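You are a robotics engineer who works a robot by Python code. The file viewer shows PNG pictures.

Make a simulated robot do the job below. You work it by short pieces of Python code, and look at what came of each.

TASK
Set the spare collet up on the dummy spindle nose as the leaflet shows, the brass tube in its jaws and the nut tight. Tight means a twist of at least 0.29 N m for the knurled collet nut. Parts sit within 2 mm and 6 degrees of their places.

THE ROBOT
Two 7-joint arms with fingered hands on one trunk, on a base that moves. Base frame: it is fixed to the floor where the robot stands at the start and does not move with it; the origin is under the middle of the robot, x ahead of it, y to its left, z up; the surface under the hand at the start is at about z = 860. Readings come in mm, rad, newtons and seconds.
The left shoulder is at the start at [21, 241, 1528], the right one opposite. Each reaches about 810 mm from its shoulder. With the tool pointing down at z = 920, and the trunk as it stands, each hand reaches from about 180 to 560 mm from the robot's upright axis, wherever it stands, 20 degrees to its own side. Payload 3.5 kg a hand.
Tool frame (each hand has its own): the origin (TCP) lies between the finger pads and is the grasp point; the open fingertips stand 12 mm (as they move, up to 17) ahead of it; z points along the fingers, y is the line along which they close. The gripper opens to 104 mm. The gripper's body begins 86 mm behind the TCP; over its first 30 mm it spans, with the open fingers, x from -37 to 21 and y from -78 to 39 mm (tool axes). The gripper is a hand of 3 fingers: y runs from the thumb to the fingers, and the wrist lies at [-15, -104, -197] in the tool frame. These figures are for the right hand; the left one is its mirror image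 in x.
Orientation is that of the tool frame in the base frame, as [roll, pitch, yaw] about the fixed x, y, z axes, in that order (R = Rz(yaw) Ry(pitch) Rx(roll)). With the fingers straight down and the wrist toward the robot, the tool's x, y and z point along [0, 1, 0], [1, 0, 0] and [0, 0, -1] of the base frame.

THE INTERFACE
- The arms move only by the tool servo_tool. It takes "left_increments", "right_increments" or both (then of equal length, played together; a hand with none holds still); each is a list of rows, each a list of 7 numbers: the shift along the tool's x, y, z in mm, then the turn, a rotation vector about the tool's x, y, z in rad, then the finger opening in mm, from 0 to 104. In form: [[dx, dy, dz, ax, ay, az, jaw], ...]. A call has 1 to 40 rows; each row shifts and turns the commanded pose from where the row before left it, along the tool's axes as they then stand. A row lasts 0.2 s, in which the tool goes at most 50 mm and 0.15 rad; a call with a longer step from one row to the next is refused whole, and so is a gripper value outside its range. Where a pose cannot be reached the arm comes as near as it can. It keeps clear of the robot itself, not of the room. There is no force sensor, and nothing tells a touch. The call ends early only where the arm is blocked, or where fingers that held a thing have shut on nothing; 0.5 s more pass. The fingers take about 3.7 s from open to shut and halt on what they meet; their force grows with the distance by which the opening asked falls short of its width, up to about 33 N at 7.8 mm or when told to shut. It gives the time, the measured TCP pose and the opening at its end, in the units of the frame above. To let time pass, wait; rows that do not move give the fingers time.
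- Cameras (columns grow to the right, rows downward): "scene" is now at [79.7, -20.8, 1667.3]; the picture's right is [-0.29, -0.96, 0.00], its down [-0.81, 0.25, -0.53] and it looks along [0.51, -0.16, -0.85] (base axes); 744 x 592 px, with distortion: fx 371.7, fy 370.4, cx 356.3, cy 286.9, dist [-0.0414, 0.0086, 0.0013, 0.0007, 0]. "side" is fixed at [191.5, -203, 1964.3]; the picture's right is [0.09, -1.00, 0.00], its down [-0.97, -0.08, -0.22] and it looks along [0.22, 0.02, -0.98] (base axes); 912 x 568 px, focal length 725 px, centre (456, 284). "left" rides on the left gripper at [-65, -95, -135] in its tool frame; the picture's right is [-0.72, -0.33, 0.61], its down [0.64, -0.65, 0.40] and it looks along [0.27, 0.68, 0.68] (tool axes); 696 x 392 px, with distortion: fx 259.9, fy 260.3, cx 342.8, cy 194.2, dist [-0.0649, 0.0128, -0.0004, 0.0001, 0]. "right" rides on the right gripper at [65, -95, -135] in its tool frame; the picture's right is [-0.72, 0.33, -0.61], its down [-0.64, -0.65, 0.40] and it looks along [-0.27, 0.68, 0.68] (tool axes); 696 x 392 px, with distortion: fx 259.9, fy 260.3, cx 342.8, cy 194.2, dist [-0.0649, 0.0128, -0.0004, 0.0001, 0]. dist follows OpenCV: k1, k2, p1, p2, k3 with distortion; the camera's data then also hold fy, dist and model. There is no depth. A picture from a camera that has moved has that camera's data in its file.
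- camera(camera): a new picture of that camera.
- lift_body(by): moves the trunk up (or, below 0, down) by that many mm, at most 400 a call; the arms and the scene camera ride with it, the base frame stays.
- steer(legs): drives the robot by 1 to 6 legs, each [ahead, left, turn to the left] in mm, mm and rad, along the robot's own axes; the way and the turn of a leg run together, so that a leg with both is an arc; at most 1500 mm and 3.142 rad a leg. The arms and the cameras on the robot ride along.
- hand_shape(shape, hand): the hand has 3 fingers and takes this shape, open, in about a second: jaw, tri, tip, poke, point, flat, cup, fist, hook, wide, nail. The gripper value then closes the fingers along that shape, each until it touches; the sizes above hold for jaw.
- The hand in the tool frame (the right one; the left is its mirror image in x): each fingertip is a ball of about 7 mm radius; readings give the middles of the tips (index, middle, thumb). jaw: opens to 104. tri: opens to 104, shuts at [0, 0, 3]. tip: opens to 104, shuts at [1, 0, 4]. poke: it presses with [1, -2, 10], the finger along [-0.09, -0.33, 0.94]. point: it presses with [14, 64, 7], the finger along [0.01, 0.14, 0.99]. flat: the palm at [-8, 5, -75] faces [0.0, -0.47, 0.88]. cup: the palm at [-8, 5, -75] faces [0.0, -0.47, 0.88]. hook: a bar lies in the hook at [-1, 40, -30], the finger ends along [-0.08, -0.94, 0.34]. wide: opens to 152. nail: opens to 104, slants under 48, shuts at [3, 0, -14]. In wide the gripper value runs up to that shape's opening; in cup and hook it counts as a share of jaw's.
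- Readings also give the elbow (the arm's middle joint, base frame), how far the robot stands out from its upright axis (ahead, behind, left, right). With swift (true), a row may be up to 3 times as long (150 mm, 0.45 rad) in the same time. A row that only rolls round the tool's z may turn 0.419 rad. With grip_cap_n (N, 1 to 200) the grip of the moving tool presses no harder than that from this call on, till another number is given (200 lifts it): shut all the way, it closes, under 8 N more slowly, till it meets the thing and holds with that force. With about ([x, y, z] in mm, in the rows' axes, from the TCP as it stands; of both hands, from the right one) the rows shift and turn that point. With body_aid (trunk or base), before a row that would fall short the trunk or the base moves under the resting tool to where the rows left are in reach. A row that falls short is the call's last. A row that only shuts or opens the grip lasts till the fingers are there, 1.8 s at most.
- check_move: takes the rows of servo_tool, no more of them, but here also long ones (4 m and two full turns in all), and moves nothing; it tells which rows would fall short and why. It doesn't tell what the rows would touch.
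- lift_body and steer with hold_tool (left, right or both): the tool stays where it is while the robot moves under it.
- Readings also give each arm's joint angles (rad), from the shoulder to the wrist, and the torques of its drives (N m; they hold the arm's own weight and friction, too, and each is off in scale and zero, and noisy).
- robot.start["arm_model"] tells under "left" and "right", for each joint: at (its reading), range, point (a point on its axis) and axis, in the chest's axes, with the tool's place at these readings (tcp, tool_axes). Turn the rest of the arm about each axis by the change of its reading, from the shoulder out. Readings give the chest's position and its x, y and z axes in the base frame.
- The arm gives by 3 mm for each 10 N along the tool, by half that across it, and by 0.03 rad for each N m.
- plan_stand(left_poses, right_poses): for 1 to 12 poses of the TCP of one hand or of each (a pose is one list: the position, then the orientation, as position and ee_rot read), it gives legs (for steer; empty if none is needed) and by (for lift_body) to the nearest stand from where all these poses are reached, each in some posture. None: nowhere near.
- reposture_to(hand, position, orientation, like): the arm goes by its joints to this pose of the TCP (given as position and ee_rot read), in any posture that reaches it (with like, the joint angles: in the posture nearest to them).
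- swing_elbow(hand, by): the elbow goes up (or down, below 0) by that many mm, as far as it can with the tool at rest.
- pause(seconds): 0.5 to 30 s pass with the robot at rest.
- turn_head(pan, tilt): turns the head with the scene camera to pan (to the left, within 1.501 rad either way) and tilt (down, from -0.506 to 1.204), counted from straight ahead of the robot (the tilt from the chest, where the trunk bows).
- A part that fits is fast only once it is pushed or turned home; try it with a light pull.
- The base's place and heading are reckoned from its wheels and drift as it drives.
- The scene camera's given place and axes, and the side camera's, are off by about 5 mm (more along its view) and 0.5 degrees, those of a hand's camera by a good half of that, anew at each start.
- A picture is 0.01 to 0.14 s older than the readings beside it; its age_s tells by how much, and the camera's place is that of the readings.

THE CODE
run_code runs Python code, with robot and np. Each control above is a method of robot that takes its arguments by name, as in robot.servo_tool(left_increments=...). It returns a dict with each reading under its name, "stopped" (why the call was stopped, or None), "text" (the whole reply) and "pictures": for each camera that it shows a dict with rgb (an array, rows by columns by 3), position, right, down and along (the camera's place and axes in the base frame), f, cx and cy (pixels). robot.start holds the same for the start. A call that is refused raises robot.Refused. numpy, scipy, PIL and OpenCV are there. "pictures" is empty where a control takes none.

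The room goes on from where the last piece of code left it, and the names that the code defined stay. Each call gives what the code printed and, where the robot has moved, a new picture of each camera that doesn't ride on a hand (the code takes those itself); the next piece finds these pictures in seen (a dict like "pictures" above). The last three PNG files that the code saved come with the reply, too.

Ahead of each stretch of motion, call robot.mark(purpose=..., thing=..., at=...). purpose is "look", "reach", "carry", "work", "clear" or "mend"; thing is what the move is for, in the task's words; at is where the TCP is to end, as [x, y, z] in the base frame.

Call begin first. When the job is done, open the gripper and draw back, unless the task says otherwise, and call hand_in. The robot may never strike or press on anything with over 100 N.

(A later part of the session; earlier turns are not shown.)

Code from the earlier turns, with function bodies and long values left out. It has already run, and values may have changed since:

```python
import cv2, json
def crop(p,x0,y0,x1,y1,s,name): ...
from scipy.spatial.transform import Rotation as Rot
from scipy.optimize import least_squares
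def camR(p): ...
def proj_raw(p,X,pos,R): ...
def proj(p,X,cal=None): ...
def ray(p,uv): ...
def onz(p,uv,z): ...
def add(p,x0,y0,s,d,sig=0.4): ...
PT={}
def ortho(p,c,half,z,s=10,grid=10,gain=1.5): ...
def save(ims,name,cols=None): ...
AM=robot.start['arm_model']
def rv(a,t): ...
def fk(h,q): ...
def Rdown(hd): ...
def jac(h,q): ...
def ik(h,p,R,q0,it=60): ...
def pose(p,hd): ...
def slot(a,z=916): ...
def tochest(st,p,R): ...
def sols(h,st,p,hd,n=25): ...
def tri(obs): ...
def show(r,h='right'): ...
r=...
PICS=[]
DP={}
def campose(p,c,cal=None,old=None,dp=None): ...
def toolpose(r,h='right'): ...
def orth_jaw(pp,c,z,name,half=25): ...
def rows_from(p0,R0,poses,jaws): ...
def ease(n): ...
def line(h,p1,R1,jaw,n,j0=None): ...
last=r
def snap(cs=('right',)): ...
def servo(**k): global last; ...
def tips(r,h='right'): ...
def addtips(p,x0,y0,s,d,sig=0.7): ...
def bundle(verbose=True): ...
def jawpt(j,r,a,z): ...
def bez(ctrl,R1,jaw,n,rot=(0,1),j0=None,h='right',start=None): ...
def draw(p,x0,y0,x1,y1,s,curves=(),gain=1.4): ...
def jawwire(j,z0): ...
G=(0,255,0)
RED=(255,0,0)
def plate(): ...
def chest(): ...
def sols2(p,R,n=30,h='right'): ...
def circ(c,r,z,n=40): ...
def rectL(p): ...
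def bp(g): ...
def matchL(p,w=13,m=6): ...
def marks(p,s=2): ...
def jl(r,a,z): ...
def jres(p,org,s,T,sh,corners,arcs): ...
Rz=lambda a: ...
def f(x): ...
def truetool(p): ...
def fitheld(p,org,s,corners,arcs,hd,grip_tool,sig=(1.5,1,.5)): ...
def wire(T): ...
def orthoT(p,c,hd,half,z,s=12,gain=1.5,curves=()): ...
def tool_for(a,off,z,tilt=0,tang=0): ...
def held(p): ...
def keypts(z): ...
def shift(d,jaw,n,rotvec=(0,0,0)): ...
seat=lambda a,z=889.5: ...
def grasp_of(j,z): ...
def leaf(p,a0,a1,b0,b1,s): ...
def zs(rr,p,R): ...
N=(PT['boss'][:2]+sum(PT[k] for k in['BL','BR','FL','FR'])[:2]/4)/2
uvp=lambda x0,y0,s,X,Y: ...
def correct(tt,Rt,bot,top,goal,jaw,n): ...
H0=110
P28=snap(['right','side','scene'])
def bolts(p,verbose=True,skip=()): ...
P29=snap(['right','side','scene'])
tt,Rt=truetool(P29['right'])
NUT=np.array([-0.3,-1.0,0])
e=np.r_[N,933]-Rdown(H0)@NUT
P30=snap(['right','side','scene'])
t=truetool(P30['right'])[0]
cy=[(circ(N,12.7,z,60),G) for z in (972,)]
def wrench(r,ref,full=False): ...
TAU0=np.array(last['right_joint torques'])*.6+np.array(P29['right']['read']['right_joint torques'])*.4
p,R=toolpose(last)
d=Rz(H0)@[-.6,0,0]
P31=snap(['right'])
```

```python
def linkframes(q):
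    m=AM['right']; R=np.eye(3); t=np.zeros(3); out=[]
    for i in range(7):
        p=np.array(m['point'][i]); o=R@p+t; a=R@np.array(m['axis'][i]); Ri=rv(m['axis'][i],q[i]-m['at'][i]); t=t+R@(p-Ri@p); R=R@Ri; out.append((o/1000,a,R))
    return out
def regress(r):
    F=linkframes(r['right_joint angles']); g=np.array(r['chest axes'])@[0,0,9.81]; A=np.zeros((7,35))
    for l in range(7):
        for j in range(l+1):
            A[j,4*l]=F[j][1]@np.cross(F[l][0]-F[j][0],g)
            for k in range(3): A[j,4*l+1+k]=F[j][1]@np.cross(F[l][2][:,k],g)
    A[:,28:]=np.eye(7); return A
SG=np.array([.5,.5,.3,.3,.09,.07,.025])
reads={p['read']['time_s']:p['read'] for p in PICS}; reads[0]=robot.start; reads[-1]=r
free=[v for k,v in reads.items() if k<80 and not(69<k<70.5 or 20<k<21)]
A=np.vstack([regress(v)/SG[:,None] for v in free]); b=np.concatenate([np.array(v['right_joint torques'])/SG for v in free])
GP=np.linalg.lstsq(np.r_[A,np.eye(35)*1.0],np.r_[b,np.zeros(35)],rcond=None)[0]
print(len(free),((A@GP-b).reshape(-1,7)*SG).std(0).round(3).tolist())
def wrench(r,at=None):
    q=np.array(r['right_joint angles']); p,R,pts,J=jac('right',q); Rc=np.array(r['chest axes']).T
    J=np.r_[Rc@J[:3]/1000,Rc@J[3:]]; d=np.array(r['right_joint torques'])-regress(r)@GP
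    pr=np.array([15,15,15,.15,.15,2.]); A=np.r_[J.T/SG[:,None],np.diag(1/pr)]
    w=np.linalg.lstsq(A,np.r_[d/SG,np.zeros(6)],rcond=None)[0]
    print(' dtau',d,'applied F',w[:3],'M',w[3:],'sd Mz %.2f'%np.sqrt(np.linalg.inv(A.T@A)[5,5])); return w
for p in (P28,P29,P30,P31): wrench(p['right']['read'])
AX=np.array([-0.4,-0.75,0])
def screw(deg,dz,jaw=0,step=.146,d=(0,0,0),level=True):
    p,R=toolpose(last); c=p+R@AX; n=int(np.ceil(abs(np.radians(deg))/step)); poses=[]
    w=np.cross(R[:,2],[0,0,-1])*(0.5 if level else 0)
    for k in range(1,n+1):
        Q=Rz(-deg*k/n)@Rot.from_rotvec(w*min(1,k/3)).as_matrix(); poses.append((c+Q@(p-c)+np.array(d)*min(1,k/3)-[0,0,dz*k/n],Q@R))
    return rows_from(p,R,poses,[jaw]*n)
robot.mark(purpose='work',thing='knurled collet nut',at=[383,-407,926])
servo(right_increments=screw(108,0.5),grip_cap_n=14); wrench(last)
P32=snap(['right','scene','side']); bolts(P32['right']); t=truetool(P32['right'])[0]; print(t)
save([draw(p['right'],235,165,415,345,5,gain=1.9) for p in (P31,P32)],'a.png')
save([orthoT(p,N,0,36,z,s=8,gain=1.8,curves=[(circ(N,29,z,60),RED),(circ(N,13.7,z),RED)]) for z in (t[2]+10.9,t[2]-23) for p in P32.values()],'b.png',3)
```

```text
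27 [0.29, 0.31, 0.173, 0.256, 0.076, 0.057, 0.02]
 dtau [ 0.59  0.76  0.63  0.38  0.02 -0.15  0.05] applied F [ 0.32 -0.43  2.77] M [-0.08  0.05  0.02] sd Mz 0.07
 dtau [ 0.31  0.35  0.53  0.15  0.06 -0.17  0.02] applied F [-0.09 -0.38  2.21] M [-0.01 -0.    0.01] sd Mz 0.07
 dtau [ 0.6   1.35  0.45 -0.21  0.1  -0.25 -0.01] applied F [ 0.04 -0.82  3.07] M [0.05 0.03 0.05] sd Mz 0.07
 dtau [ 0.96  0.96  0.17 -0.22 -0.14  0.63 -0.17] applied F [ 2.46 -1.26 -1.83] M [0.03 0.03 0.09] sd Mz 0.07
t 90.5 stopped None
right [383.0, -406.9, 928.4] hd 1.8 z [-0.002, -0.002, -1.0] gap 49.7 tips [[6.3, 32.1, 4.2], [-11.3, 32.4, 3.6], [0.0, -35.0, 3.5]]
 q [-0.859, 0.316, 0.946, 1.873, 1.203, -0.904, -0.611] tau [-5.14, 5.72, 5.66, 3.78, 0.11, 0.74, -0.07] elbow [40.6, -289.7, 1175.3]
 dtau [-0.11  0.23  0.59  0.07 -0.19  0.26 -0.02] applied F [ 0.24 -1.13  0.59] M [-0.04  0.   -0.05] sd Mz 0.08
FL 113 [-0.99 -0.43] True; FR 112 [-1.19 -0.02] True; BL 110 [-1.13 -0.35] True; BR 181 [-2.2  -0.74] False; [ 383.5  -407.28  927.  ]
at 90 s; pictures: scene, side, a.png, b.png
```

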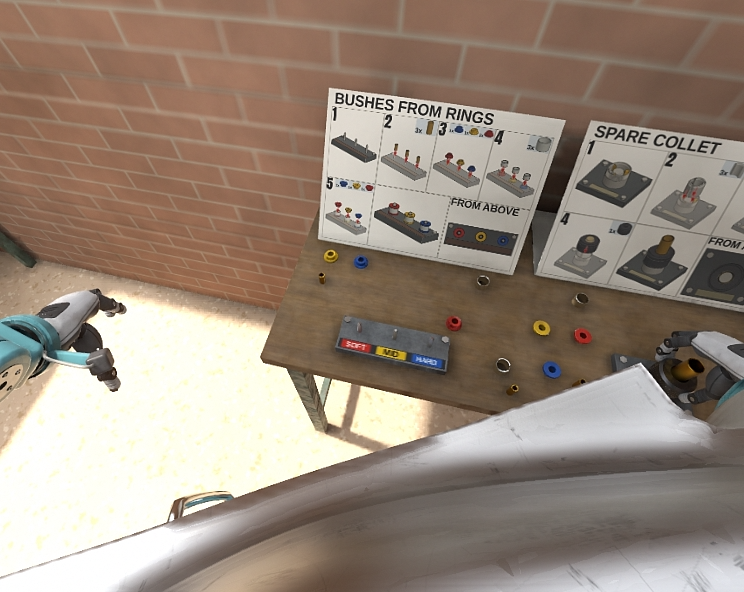

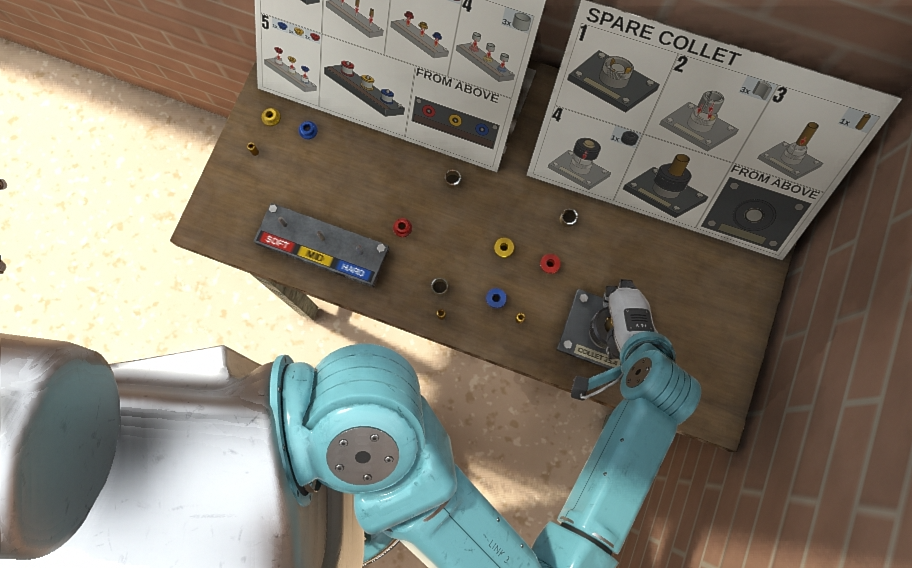

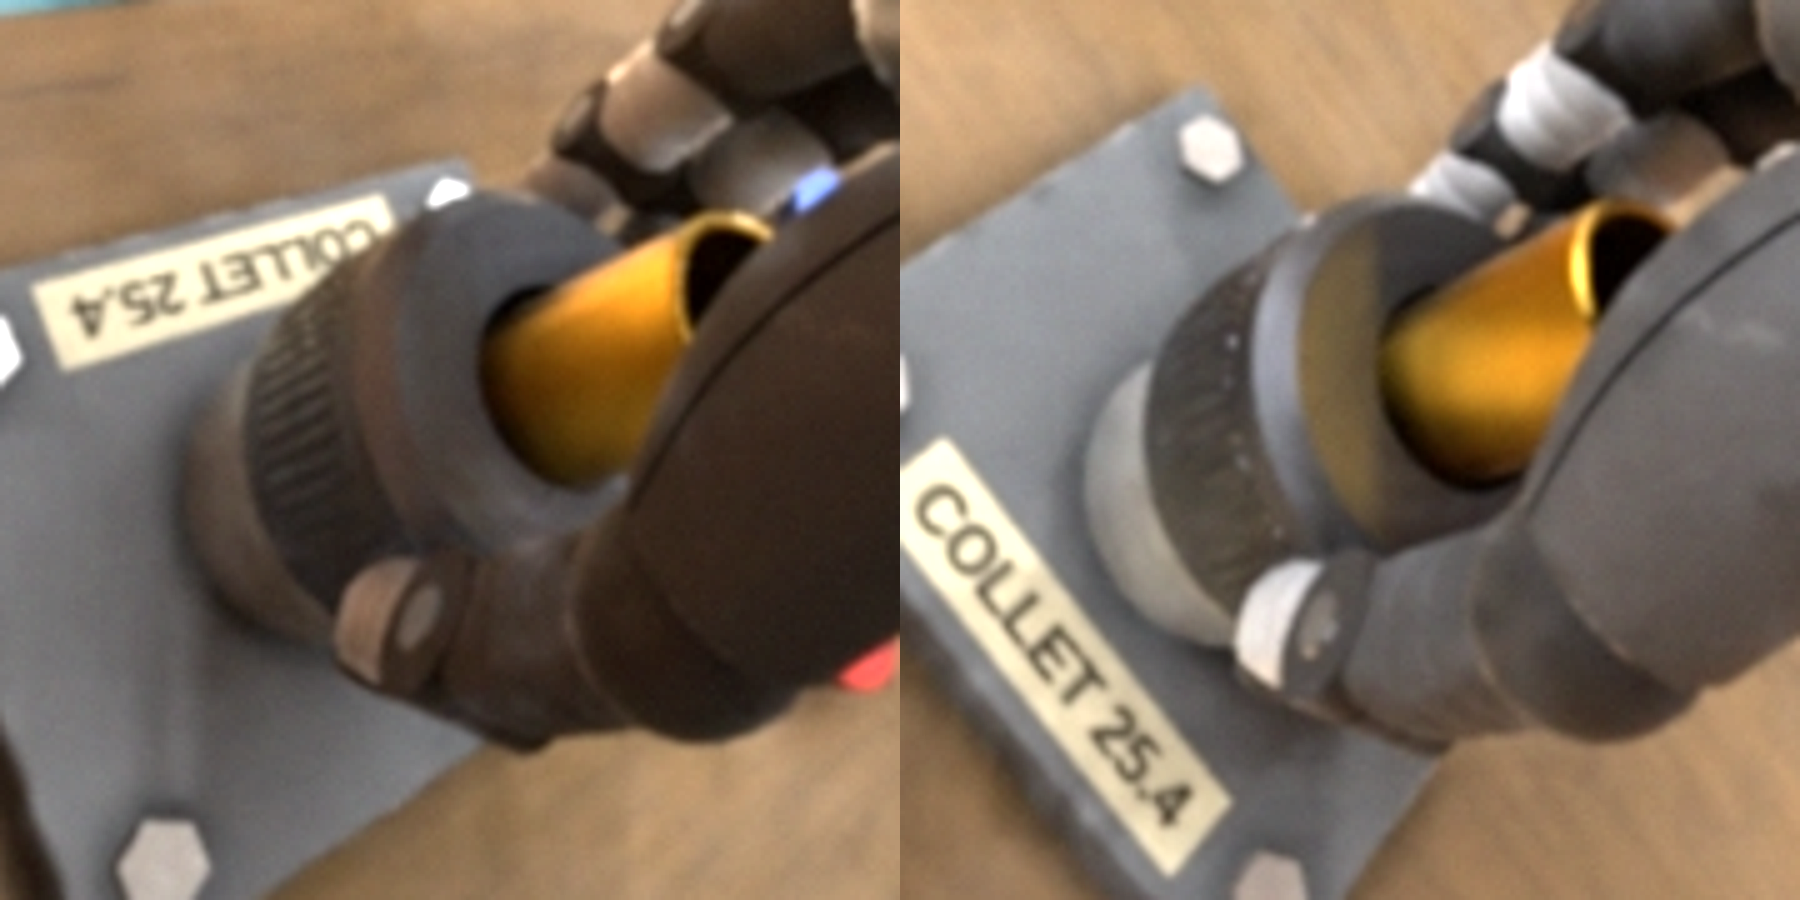

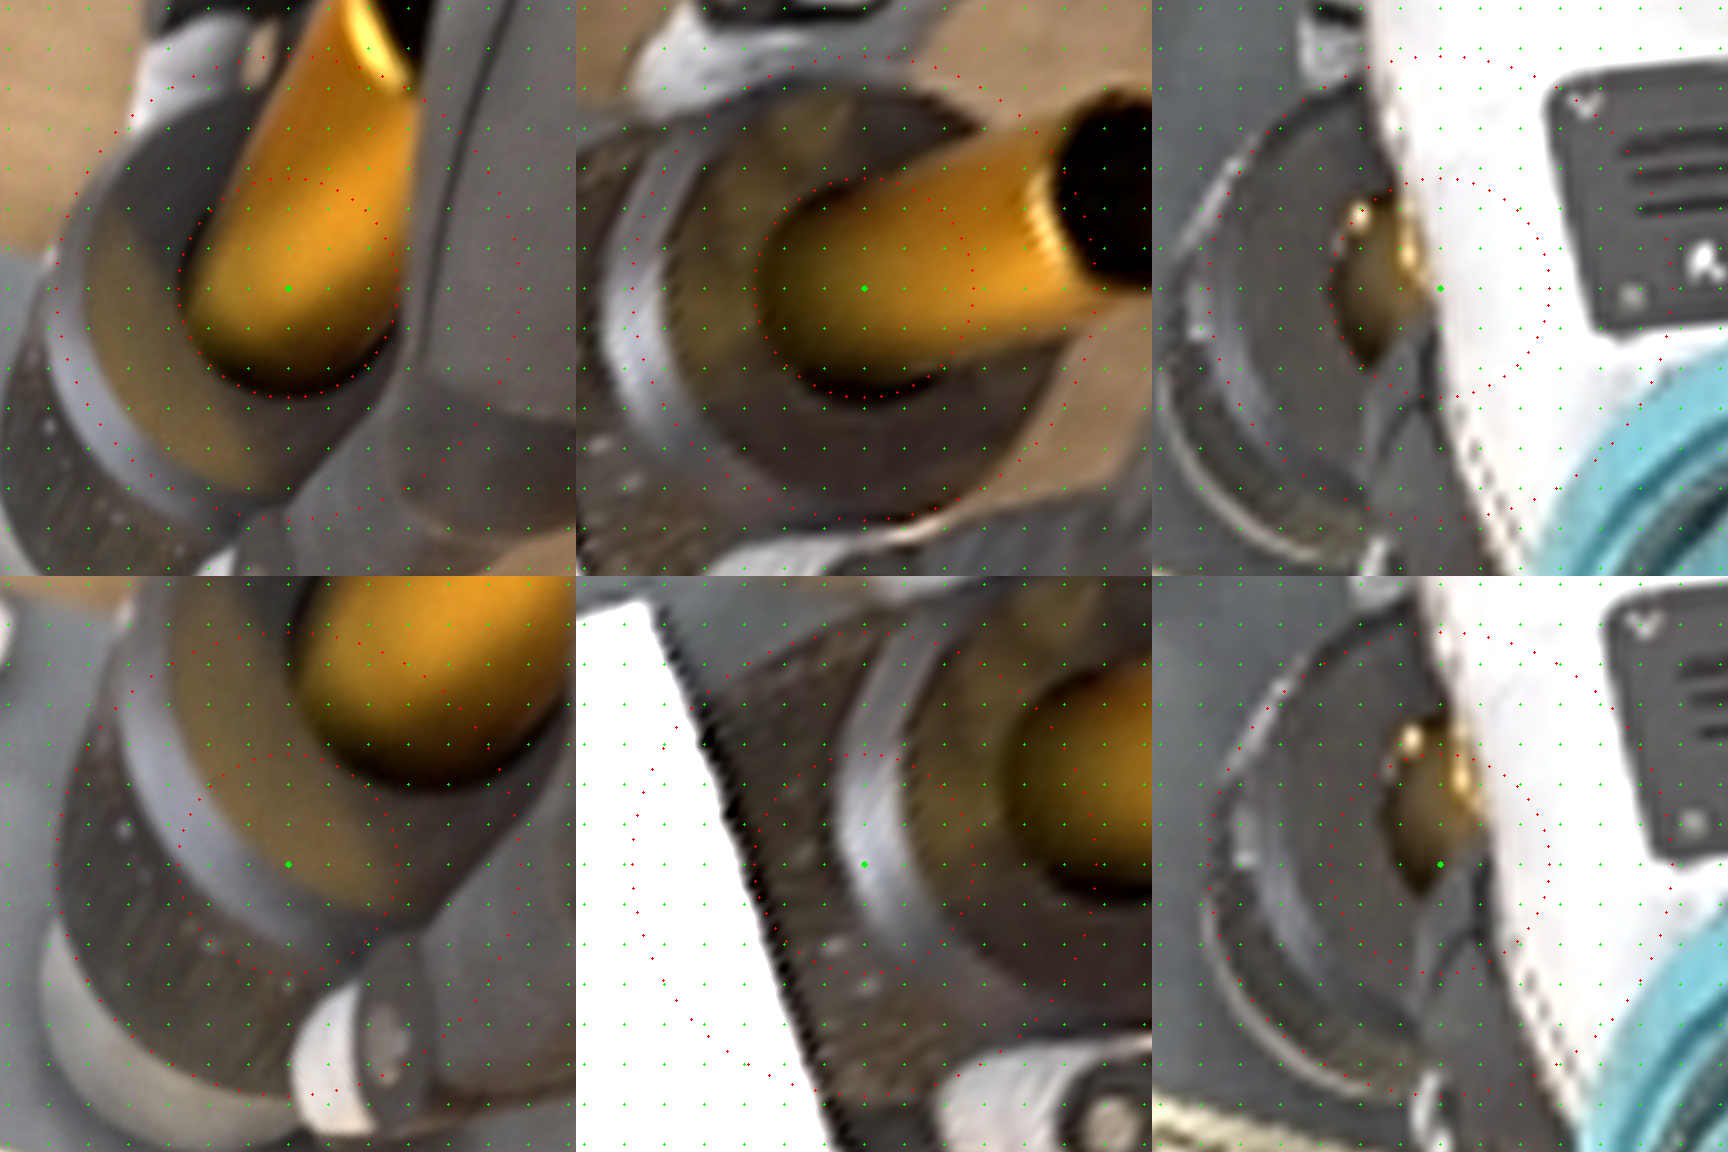

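```python
servo(right_increments=screw(132,1.3)); wrench(last)
P33=snap(['right','scene','side']); bolts(P33['right']); t=truetool(P33['right'])[0]; print(t)
save([draw(p['right'],235,165,415,345,5,gain=1.9) for p in (P32,P33)],'a.png')
```

```text
t 94.0 stopped None
right [383.8, -409.3, 926.7] hd -130.2 z [0.002, 0.001, -1.0] gap 50.2 tips [[6.3, 32.1, 4.2], [-11.5, 32.0, 3.5], [1.3, -35.3, 4.1]]
 q [-0.19, 0.192, 0.763, 1.904, -0.367, -1.988, 1.651] tau [1.03, 5.27, 1.09, 4.01, 0.12, -0.64, -0.12] elbow [186.8, -209.9, 1071.8]
 dtau [ 0.15 -1.48 -0.89 -0.68  0.75 -0.62 -0.07] applied F [-0.22  3.65 -1.64] M [ 0.05  0.03 -0.12] sd Mz 0.08
FL 117 [ 1.27 -0.35] True; FR 150 [1.74 0.7 ] False; BL 113 [ 1.01 -0.7 ] True; BR 116 [ 0.47 -0.78] True; [ 382.39 -408.17  926.06]
at 94 s; pictures: scene, side, a.png
```

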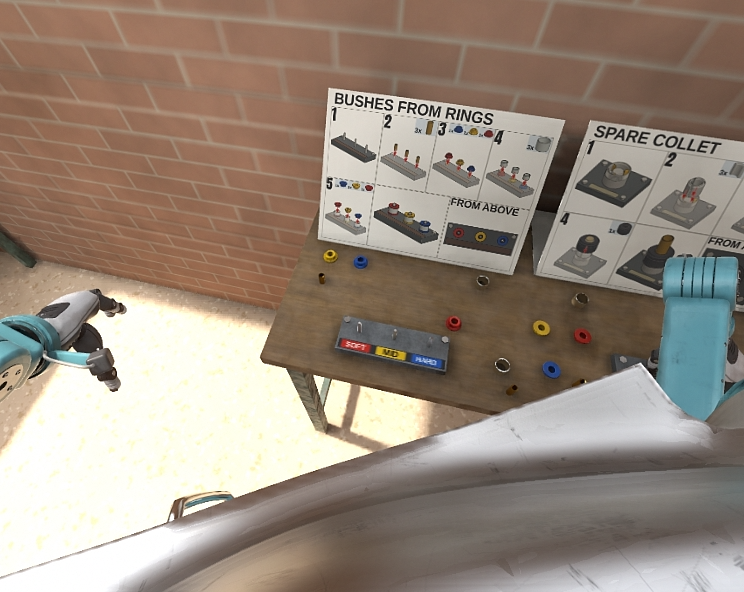

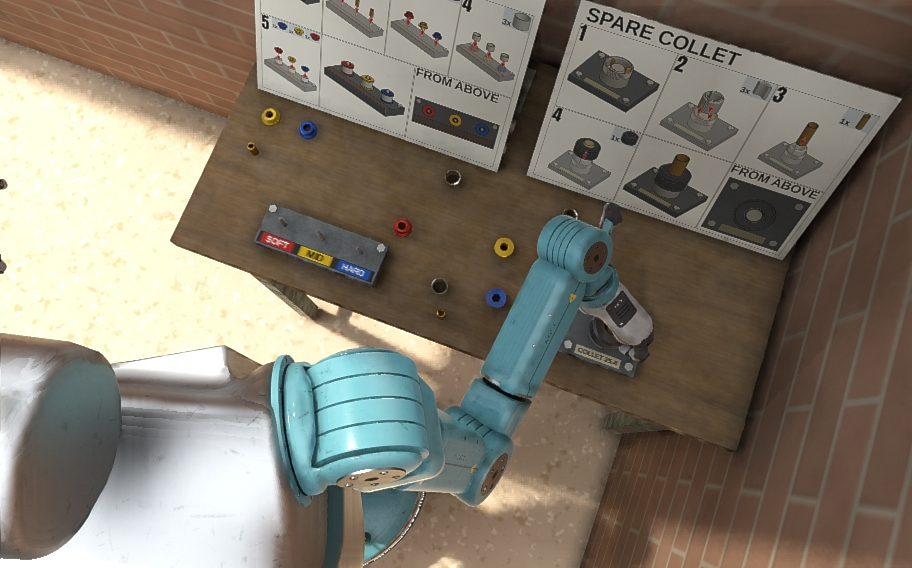

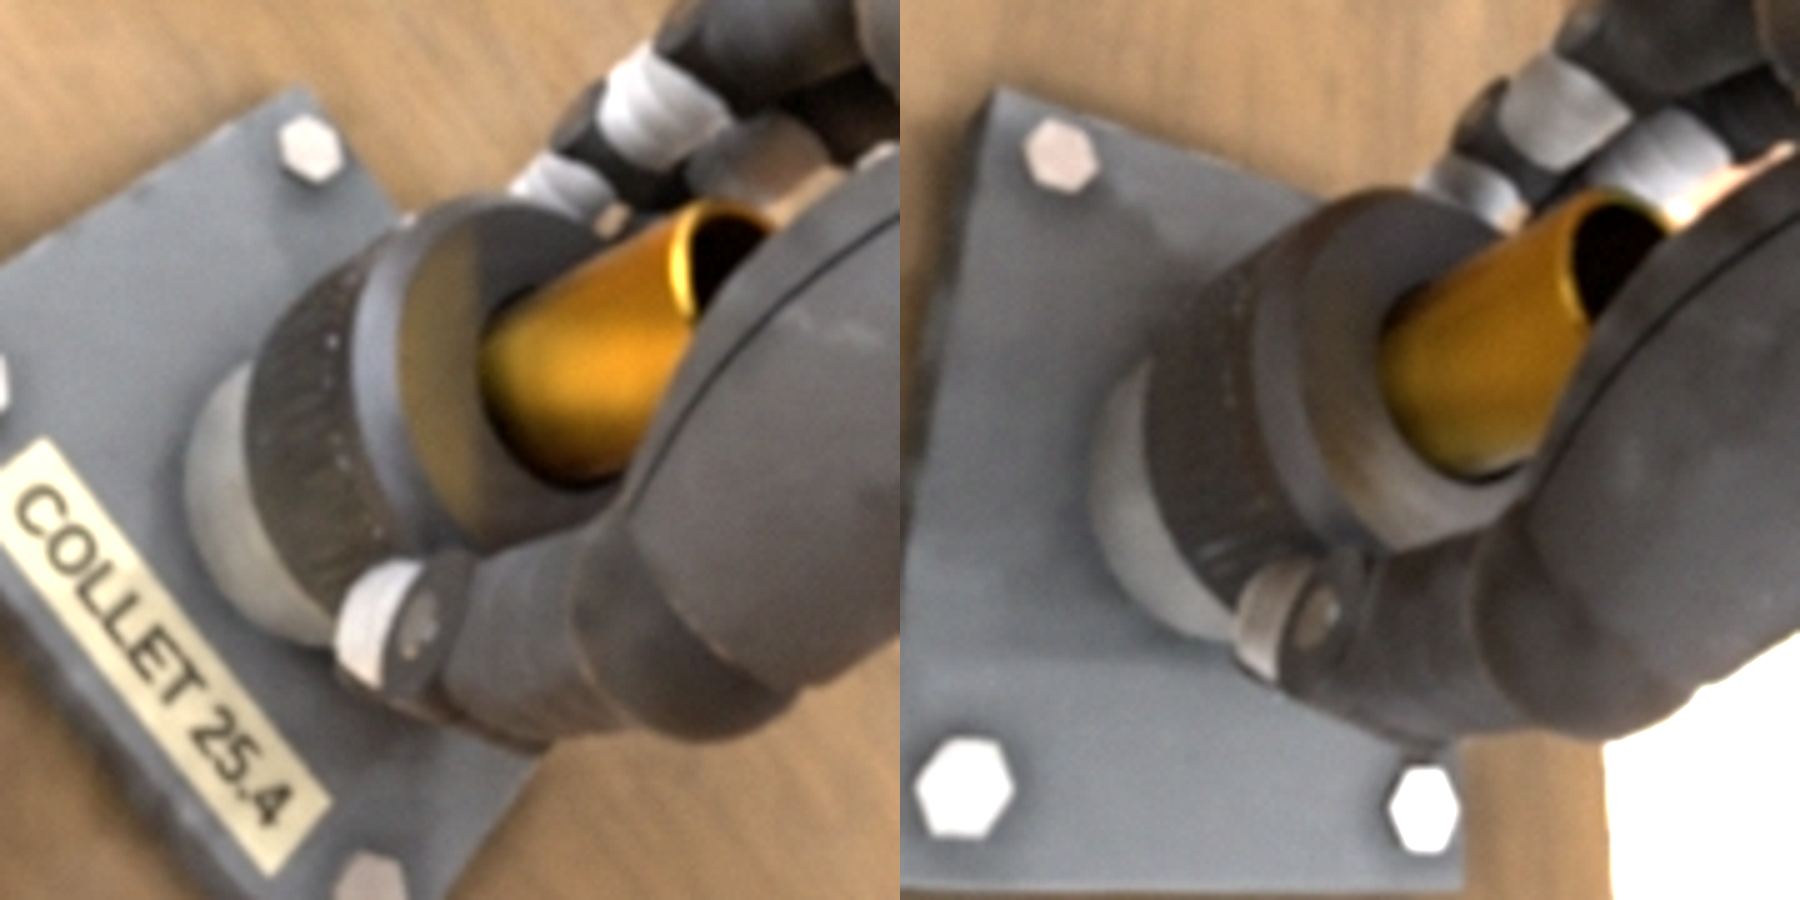

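```python
def back(deg,jaw=73):
    a=np.radians(deg); n=int(np.ceil(a/.25))+2; w=np.ones(n); w[[0,-1]]=.35; w[[1,-2]]=.7; w*=a/w.sum()
    return [[0,0,0,0,0,0,jaw]]+[[0,0,0,0,0,-float(x),jaw] for x in w]
rr=back(245); print(robot.check_move(right_increments=rr)['text'])
robot.mark(purpose='work',thing='knurled collet nut',at=[383,-407,924])
servo(right_increments=rr); wrench(last)
P34=snap(['right','scene','side']); bolts(P34['right']); t=truetool(P34['right'])[0]; print(t)
save([orthoT(P34['right'],N,115,36,z,s=8,gain=1.8,curves=[(circ(N,29,z,60),RED),(circ(N,13.7,z),RED)]) for z in (937,903)],'b.png')
```

```text
every row is in reach
right fingertips at the last pose, as now bent (base frame): [[363.0, -382.0, 922.0], [379.0, -374.0, 922.0], [396.0, -441.0, 922.0]]
t 99.4 stopped None
right [381.8, -407.5, 924.2] hd 115.3 z [-0.0, 0.007, -1.0] gap 73.7 tips [[6.6, 44.4, 3.9], [-11.3, 43.4, 3.9], [0.5, -43.3, 3.2]]
 q [-0.693, 1.023, 0.499, 1.278, 1.723, -1.641, -2.381] tau [-0.37, 10.44, 4.79, 1.43, 0.26, -0.52, -0.04] elbow [203.7, -397.4, 1237.6]
 dtau [ 0.11  0.57 -0.15  0.05 -0.13  0.02  0.01] applied F [ 0.23 -0.3   0.04] M [-0.05  0.06  0.04] sd Mz 0.07
FL 195 [ 2.59 -2.67] False; FR 117 [-0.12 -0.78] True; BL 192 [-4.73 -0.36] False; BR 117 [-0.09 -1.02] True; [ 382.19 -407.32  925.2 ]
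at 99 s; pictures: scene, side, b.png
```

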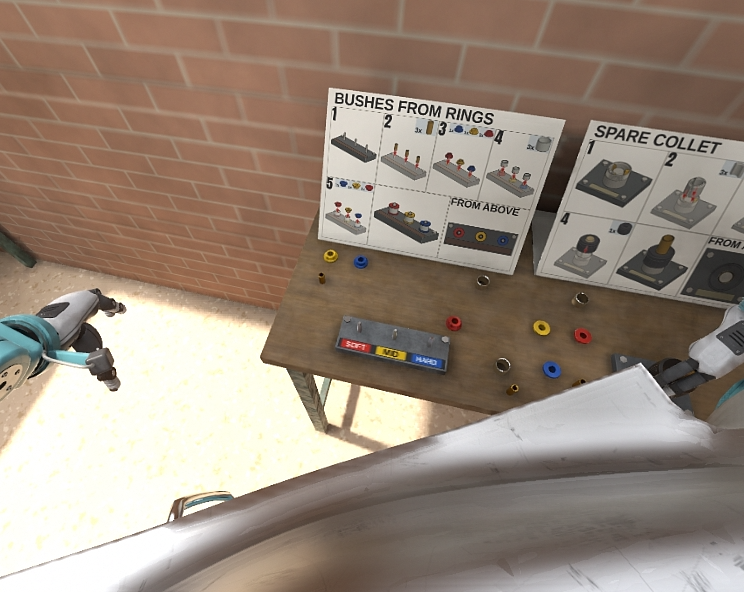

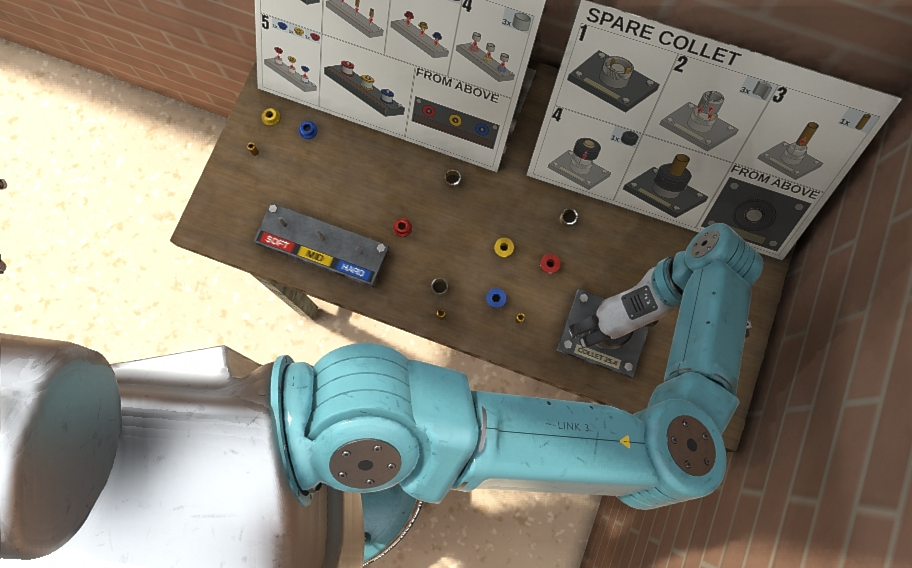

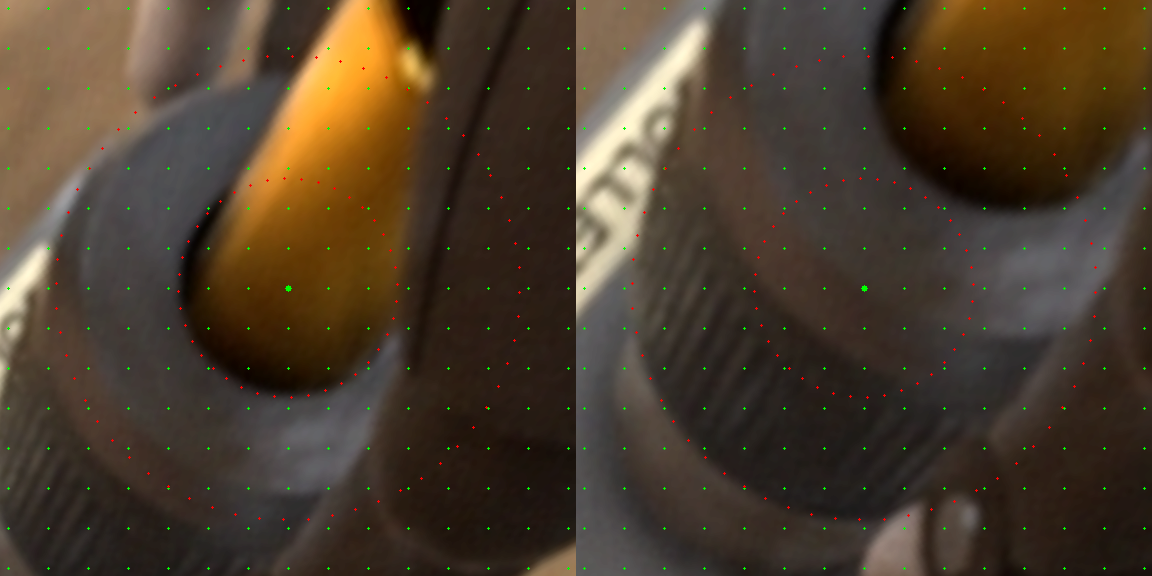

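```python
AX=np.array([-0.25,-0.6,0])
servo(right_increments=[[0,0,0,0,0,0,0],[0,0,0,0,0,0,0]]+screw(240,1.8),grip_cap_n=14); wrench(last)
P35=snap(['right','scene','side']); bolts(P35['right']); t=truetool(P35['right'])[0]; print(t)
save([orthoT(P35['right'],N,-125,36,z,s=8,gain=1.8,curves=[(circ(N,29,z,60),RED),(circ(N,13.7,z),RED)]) for z in (935,901)]+[draw(P35['right'],235,165,415,345,4,gain=1.9)],'b.png')
```

```text
t 107.1 stopped None
right [382.2, -409.4, 924.5] hd -125.4 z [-0.002, -0.004, -1.0] gap 49.7 tips [[5.9, 30.6, 3.8], [-11.7, 30.5, 4.5], [0.3, -36.4, 3.0]]
 q [-0.255, 0.213, 0.721, 1.922, -0.312, -1.948, 1.66] tau [0.75, 6.45, 2.01, 4.04, -0.26, 0.09, 0.04] elbow [171.7, -218.8, 1077.7]
 dtau [ 0.35 -0.23 -0.32 -0.61  0.38  0.12  0.09] applied F [ 1.27 -0.07 -2.64] M [ 0.05  0.02 -0.14] sd Mz 0.08
FL 121 [0.1  0.71] True; FR 199 [-3.01  3.66] False; BL 114 [0.21 0.54] True; BR 109 [-0.2   0.36] True; [ 381.88 -408.6   923.06]
at 107 s; pictures: scene, side
```

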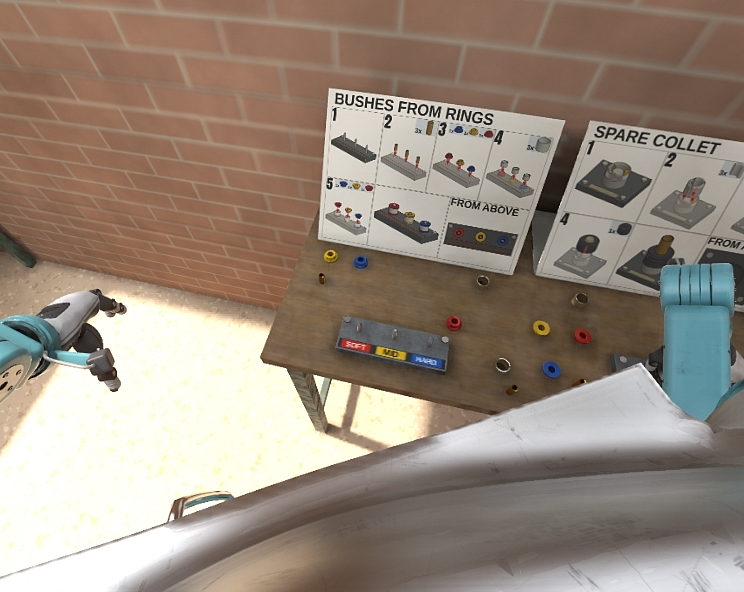

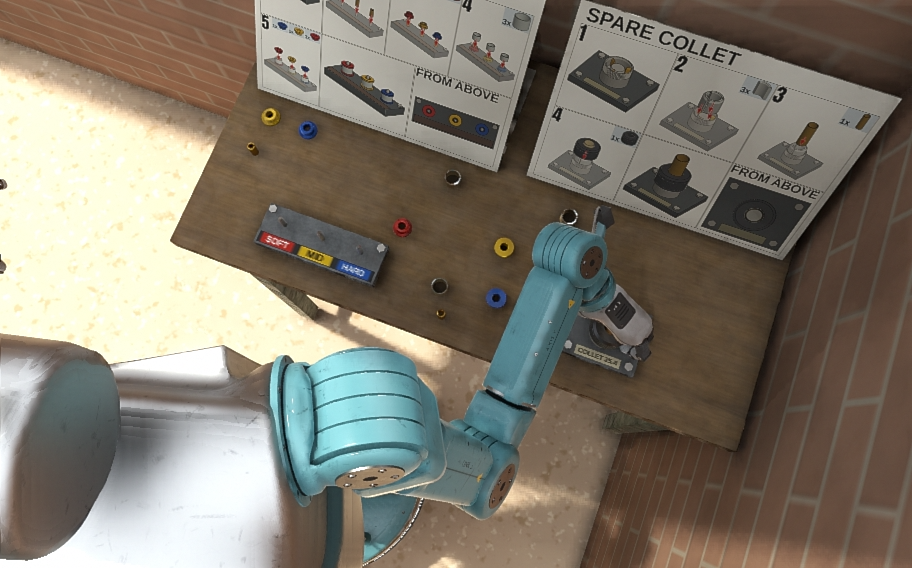

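View /workdir/runs/start0/b.png

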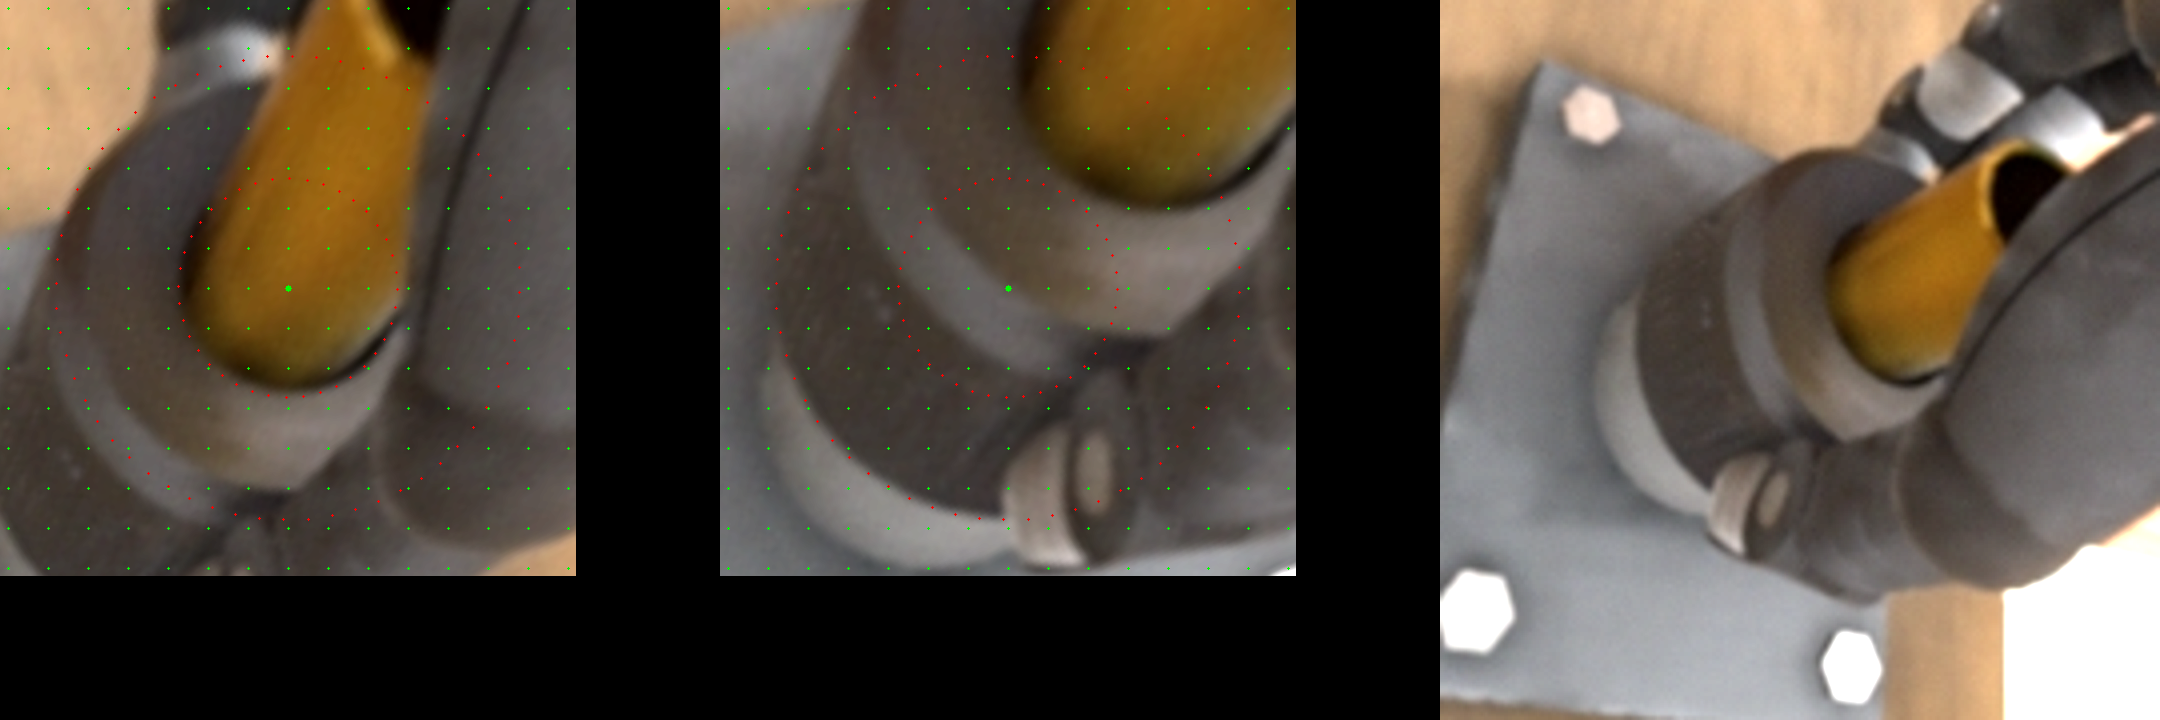

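```python
def hdg():
    R=toolpose(last)[1]; return np.degrees(np.arctan2(R[1,1],R[0,1]))
def look(v=False):
    Q=snap(['right']); bolts(Q['right'],v); t=truetool(Q['right'])[0]; print(' cam tcp',t); return Q['right']
def stroke(parts=(120,120),pitch=1.6):
    servo(right_increments=back(115-hdg()))
    if last['stopped']: return
    p=look(); tt,Rt=truetool(p); tt=.75*tt+.25*toolpose(last)[0]
    d=np.r_[N,tt[2]]-Rt@AX-tt; print(' recentre',d); d=Rt.T@d
    pre=[[float(d[0]),float(d[1]),0,0,0,0,66],[0,0,0,0,0,0,0],[0,0,0,0,0,0,0]]
    for a in parts:
        servo(right_increments=pre+screw(a,pitch*a/360)); pre=[]
        w=wrench(last); q=look()
        if last['stopped'] or abs(w[5])>.3: break
    return p,q
robot.mark(purpose='work',thing='knurled collet nut',at=[383,-407,922])
pa,pb=stroke()
save([orthoT(pb,N,hdg(),36,z,s=8,gain=1.8,curves=[(circ(N,29,z,60),RED),(circ(N,13.7,z),RED)]) for z in (935,901)]+[draw(p,245,175,415,345,3,gain=1.9) for p in (pa,pb)],'s3.png',2)
```

```text
t 112.3 stopped None
right [382.4, -409.4, 922.5] hd 115.5 z [-0.001, -0.01, -1.0] gap 73.3 tips [[6.1, 43.3, 4.1], [-11.1, 43.1, 3.5], [-0.1, -45.0, 2.8]]
 q [-0.695, 1.031, 0.483, 1.278, 1.721, -1.62, -2.379] tau [-1.04, 9.6, 5.16, 1.42, 0.22, -0.43, -0.06] elbow [204.6, -400.6, 1236.4]
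 cam tcp [ 382.85 -409.13  922.33]
 recentre [-0.6   1.88 -0.  ]
t 117.2 stopped None
right [384.0, -408.1, 922.8] hd -4.7 z [-0.01, 0.001, -1.0] gap 49.9 tips [[6.6, 31.4, 3.0], [-10.6, 31.8, 3.7], [0.8, -34.7, 2.3]]
 q [-0.848, 0.293, 0.927, 1.894, 1.087, -0.871, -0.454] tau [-5.22, 5.18, 5.22, 4.34, 0.3, 0.6, 0.02] elbow [34.5, -283.9, 1166.7]
 dtau [-0.24 -0.22  0.24  0.51  0.07  0.07  0.07] applied F [-0.6   0.56  1.71] M [-0.06 -0.02 -0.1 ] sd Mz 0.08
 cam tcp [ 383.53 -408.84  921.26]
t 121.1 stopped None
right [380.7, -409.0, 922.3] hd -124.7 z [0.012, 0.008, -1.0] gap 49.9 tips [[5.8, 31.8, 4.5], [-10.6, 31.8, 3.7], [0.8, -34.7, 2.3]]
 q [-0.131, 0.08, 0.853, 1.93, -0.476, -1.861, 1.456] tau [0.36, 8.04, 2.68, 6.66, -1.32, 0.21, 0.02] elbow [191.9, -176.8, 1062.3]
 dtau [-0.73  1.99  1.34  1.73 -0.69  0.1   0.07] applied F [-1.54 -1.37  5.51] M [ 0.1  -0.14  0.03] sd Mz 0.08
 cam tcp [ 382.09 -408.22  921.47]
at 121 s; pictures: scene, side, s3.png
```

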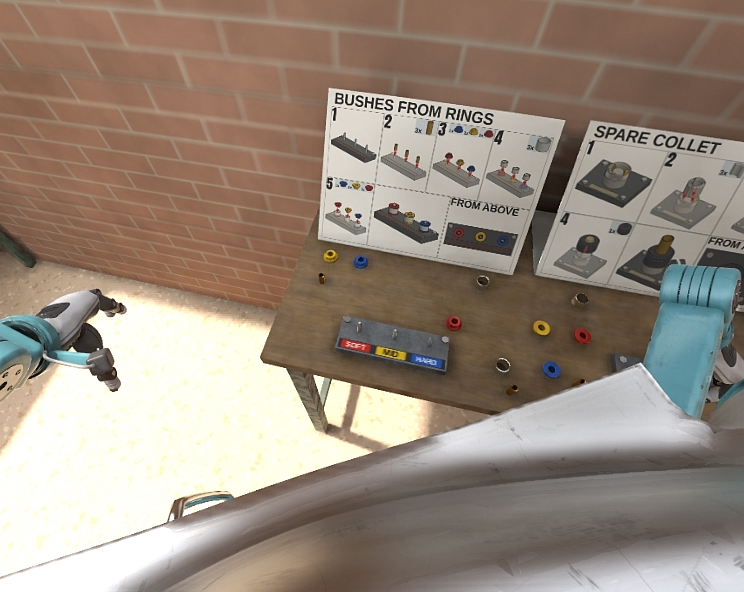

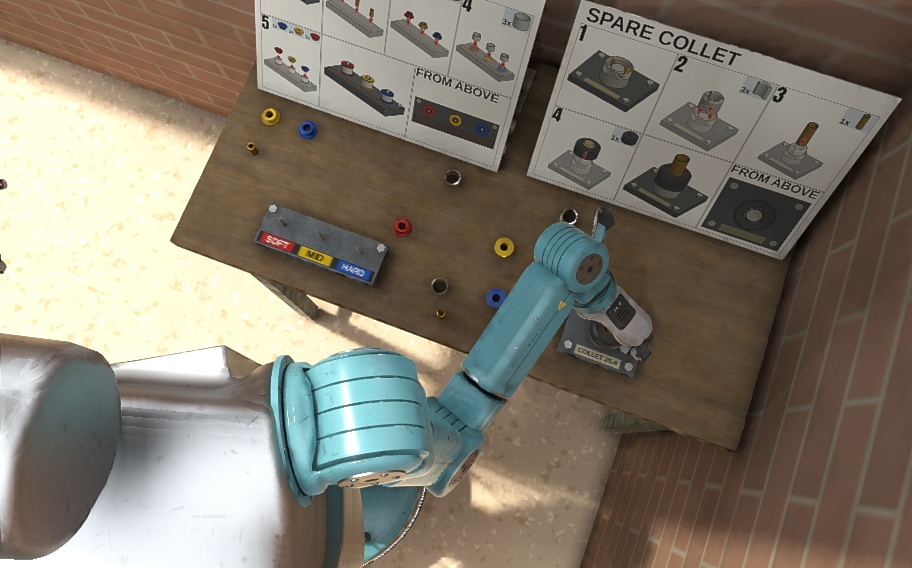

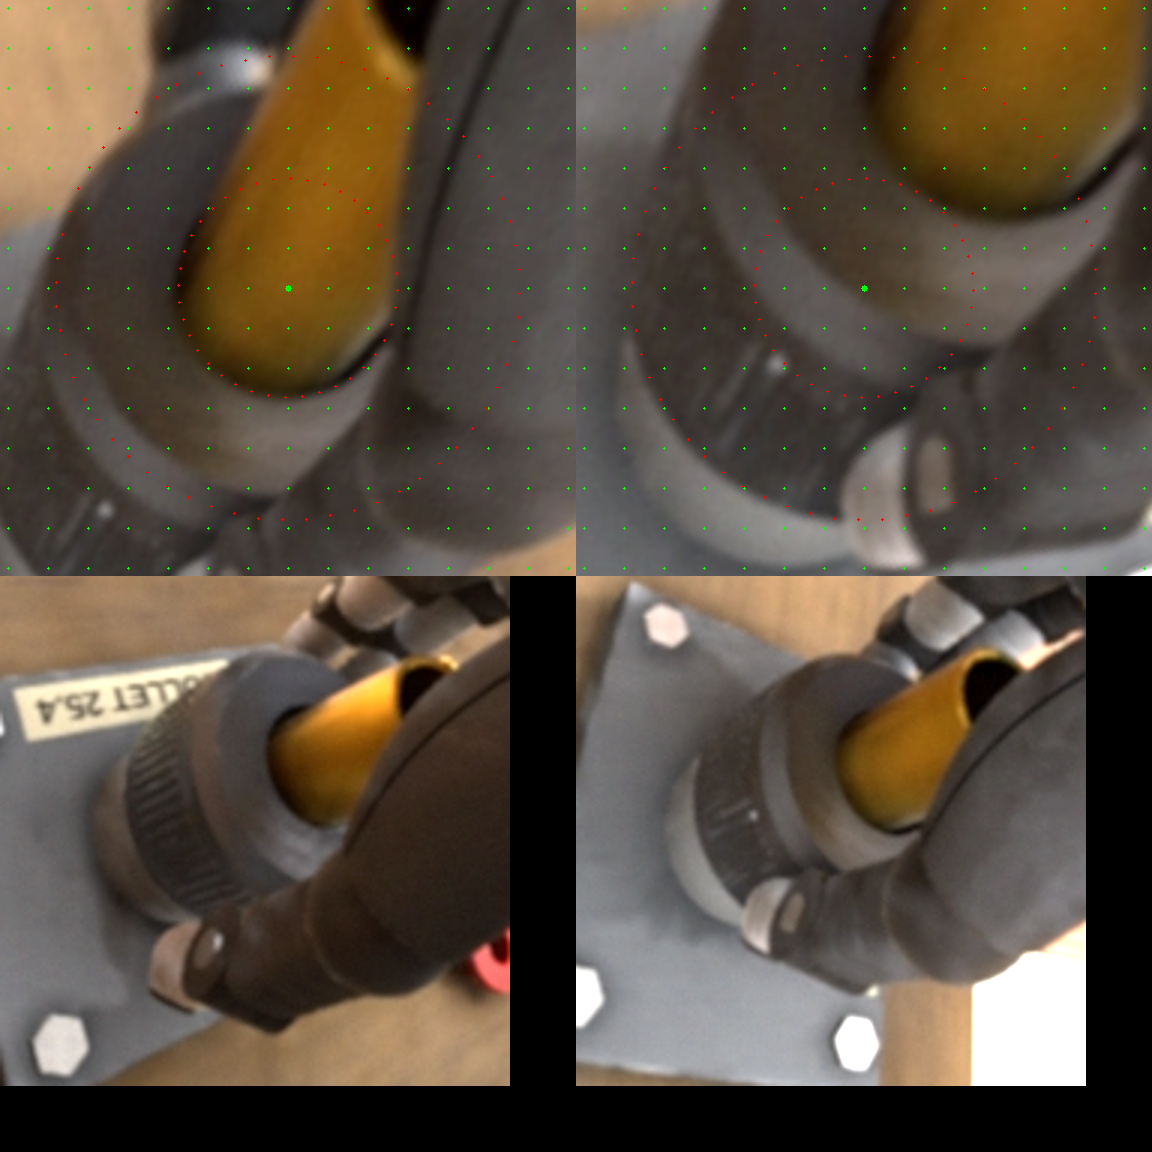

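```python
def stroke(parts=(120,120),pitch=2.0,z=None):
    servo(right_increments=back(115-hdg()))
    if last['stopped']: return
    p=look(); tt,Rt=truetool(p); tt=.75*tt+.25*toolpose(last)[0]
    d=np.r_[N,z or tt[2]]-Rt@AX-tt; w=Rt.T@np.cross((Rt[:,2]+toolpose(last)[1][:,2])/2,[0,0,-1])*.6; print(' recentre',d,np.degrees(w)); d=Rt.T@d
    pre=[[float(v) for v in np.r_[d,w,66]],[0,0,0,0,0,0,0],[0,0,0,0,0,0,0]]
    for a in parts:
        servo(right_increments=pre+turn(a,pitch)); pre=[]
        w=wrench(last); q=look()
        if last['stopped'] or abs(w[5])>.3: break
    return p,q
def turn(deg,pitch=2.0,step=.146):
    n=int(np.ceil(np.radians(deg)/step)); a=np.radians(deg)/n; s=AX-rv([0,0,1],a)@AX
    return [[float(s[0]),float(s[1]),pitch*deg/360/n,0,0,float(a),0]]*n
robot.mark(purpose='work',thing='knurled collet nut',at=[383,-407,921])
pa,pb=stroke(z=922.5)
save([orthoT(pb,N,hdg(),36,z,s=8,gain=1.8,curves=[(circ(N,29,z,60),RED),(circ(N,13.7,z),RED)]) for z in (933.3,899.3)]+[draw(p,245,175,415,345,3,gain=1.9) for p in (pa,pb)],'s4.png',2)
```

```text
t 126.9 stopped None
right [381.2, -410.4, 923.2] hd 115.0 z [0.005, 0.008, -1.0] gap 75.7 tips [[5.1, 44.0, 4.1], [-11.3, 44.0, 4.5], [0.8, -44.7, 2.8]]
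 q [-0.677, 1.012, 0.499, 1.262, 1.71, -1.644, -2.391] tau [-0.22, 9.75, 4.78, 1.12, 0.26, -0.46, -0.07] elbow [205.2, -398.1, 1232.6]
 cam tcp [ 382.13 -408.46  921.67]
 recentre [0.24 1.64 0.45] [ 0.18  0.29 -0.  ]
t 131.9 stopped None
right [385.2, -408.1, 922.0] hd -5.3 z [0.006, 0.005, -1.0] gap 49.4 tips [[6.4, 32.4, 3.9], [-11.9, 30.5, 4.6], [1.2, -35.0, 3.1]]
 q [-0.86, 0.291, 0.922, 1.895, 1.1, -0.843, -0.45] tau [-6.58, 4.68, 6.14, 4.07, -0.02, 0.28, 0.0] elbow [36.2, -282.8, 1172.8]
 dtau [-1.5  -0.62  1.14  0.25 -0.25 -0.26  0.05] applied F [-4.37  0.03  4.76] M [-0.09  0.03 -0.16] sd Mz 0.09
 cam tcp [ 383.9  -408.47  921.36]
t 135.4 stopped None
right [381.3, -409.0, 920.4] hd -125.4 z [-0.002, 0.001, -1.0] gap 49.4 tips [[6.4, 32.4, 3.9], [-10.9, 30.0, 3.7], [1.2, -35.0, 3.1]]
 q [-0.129, 0.082, 0.845, 1.923, -0.49, -1.869, 1.468] tau [1.27, 5.24, 0.88, 6.05, -0.57, -0.22, -0.02] elbow [191.3, -177.5, 1062.9]
 dtau [ 0.13 -0.81 -0.46  1.13  0.07 -0.32  0.03] applied F [-0.25  3.19  3.32] M [-0.08 -0.08 -0.04] sd Mz 0.08
 cam tcp [ 380.63 -408.42  920.26]
at 135 s; pictures: scene, side, s4.png
```

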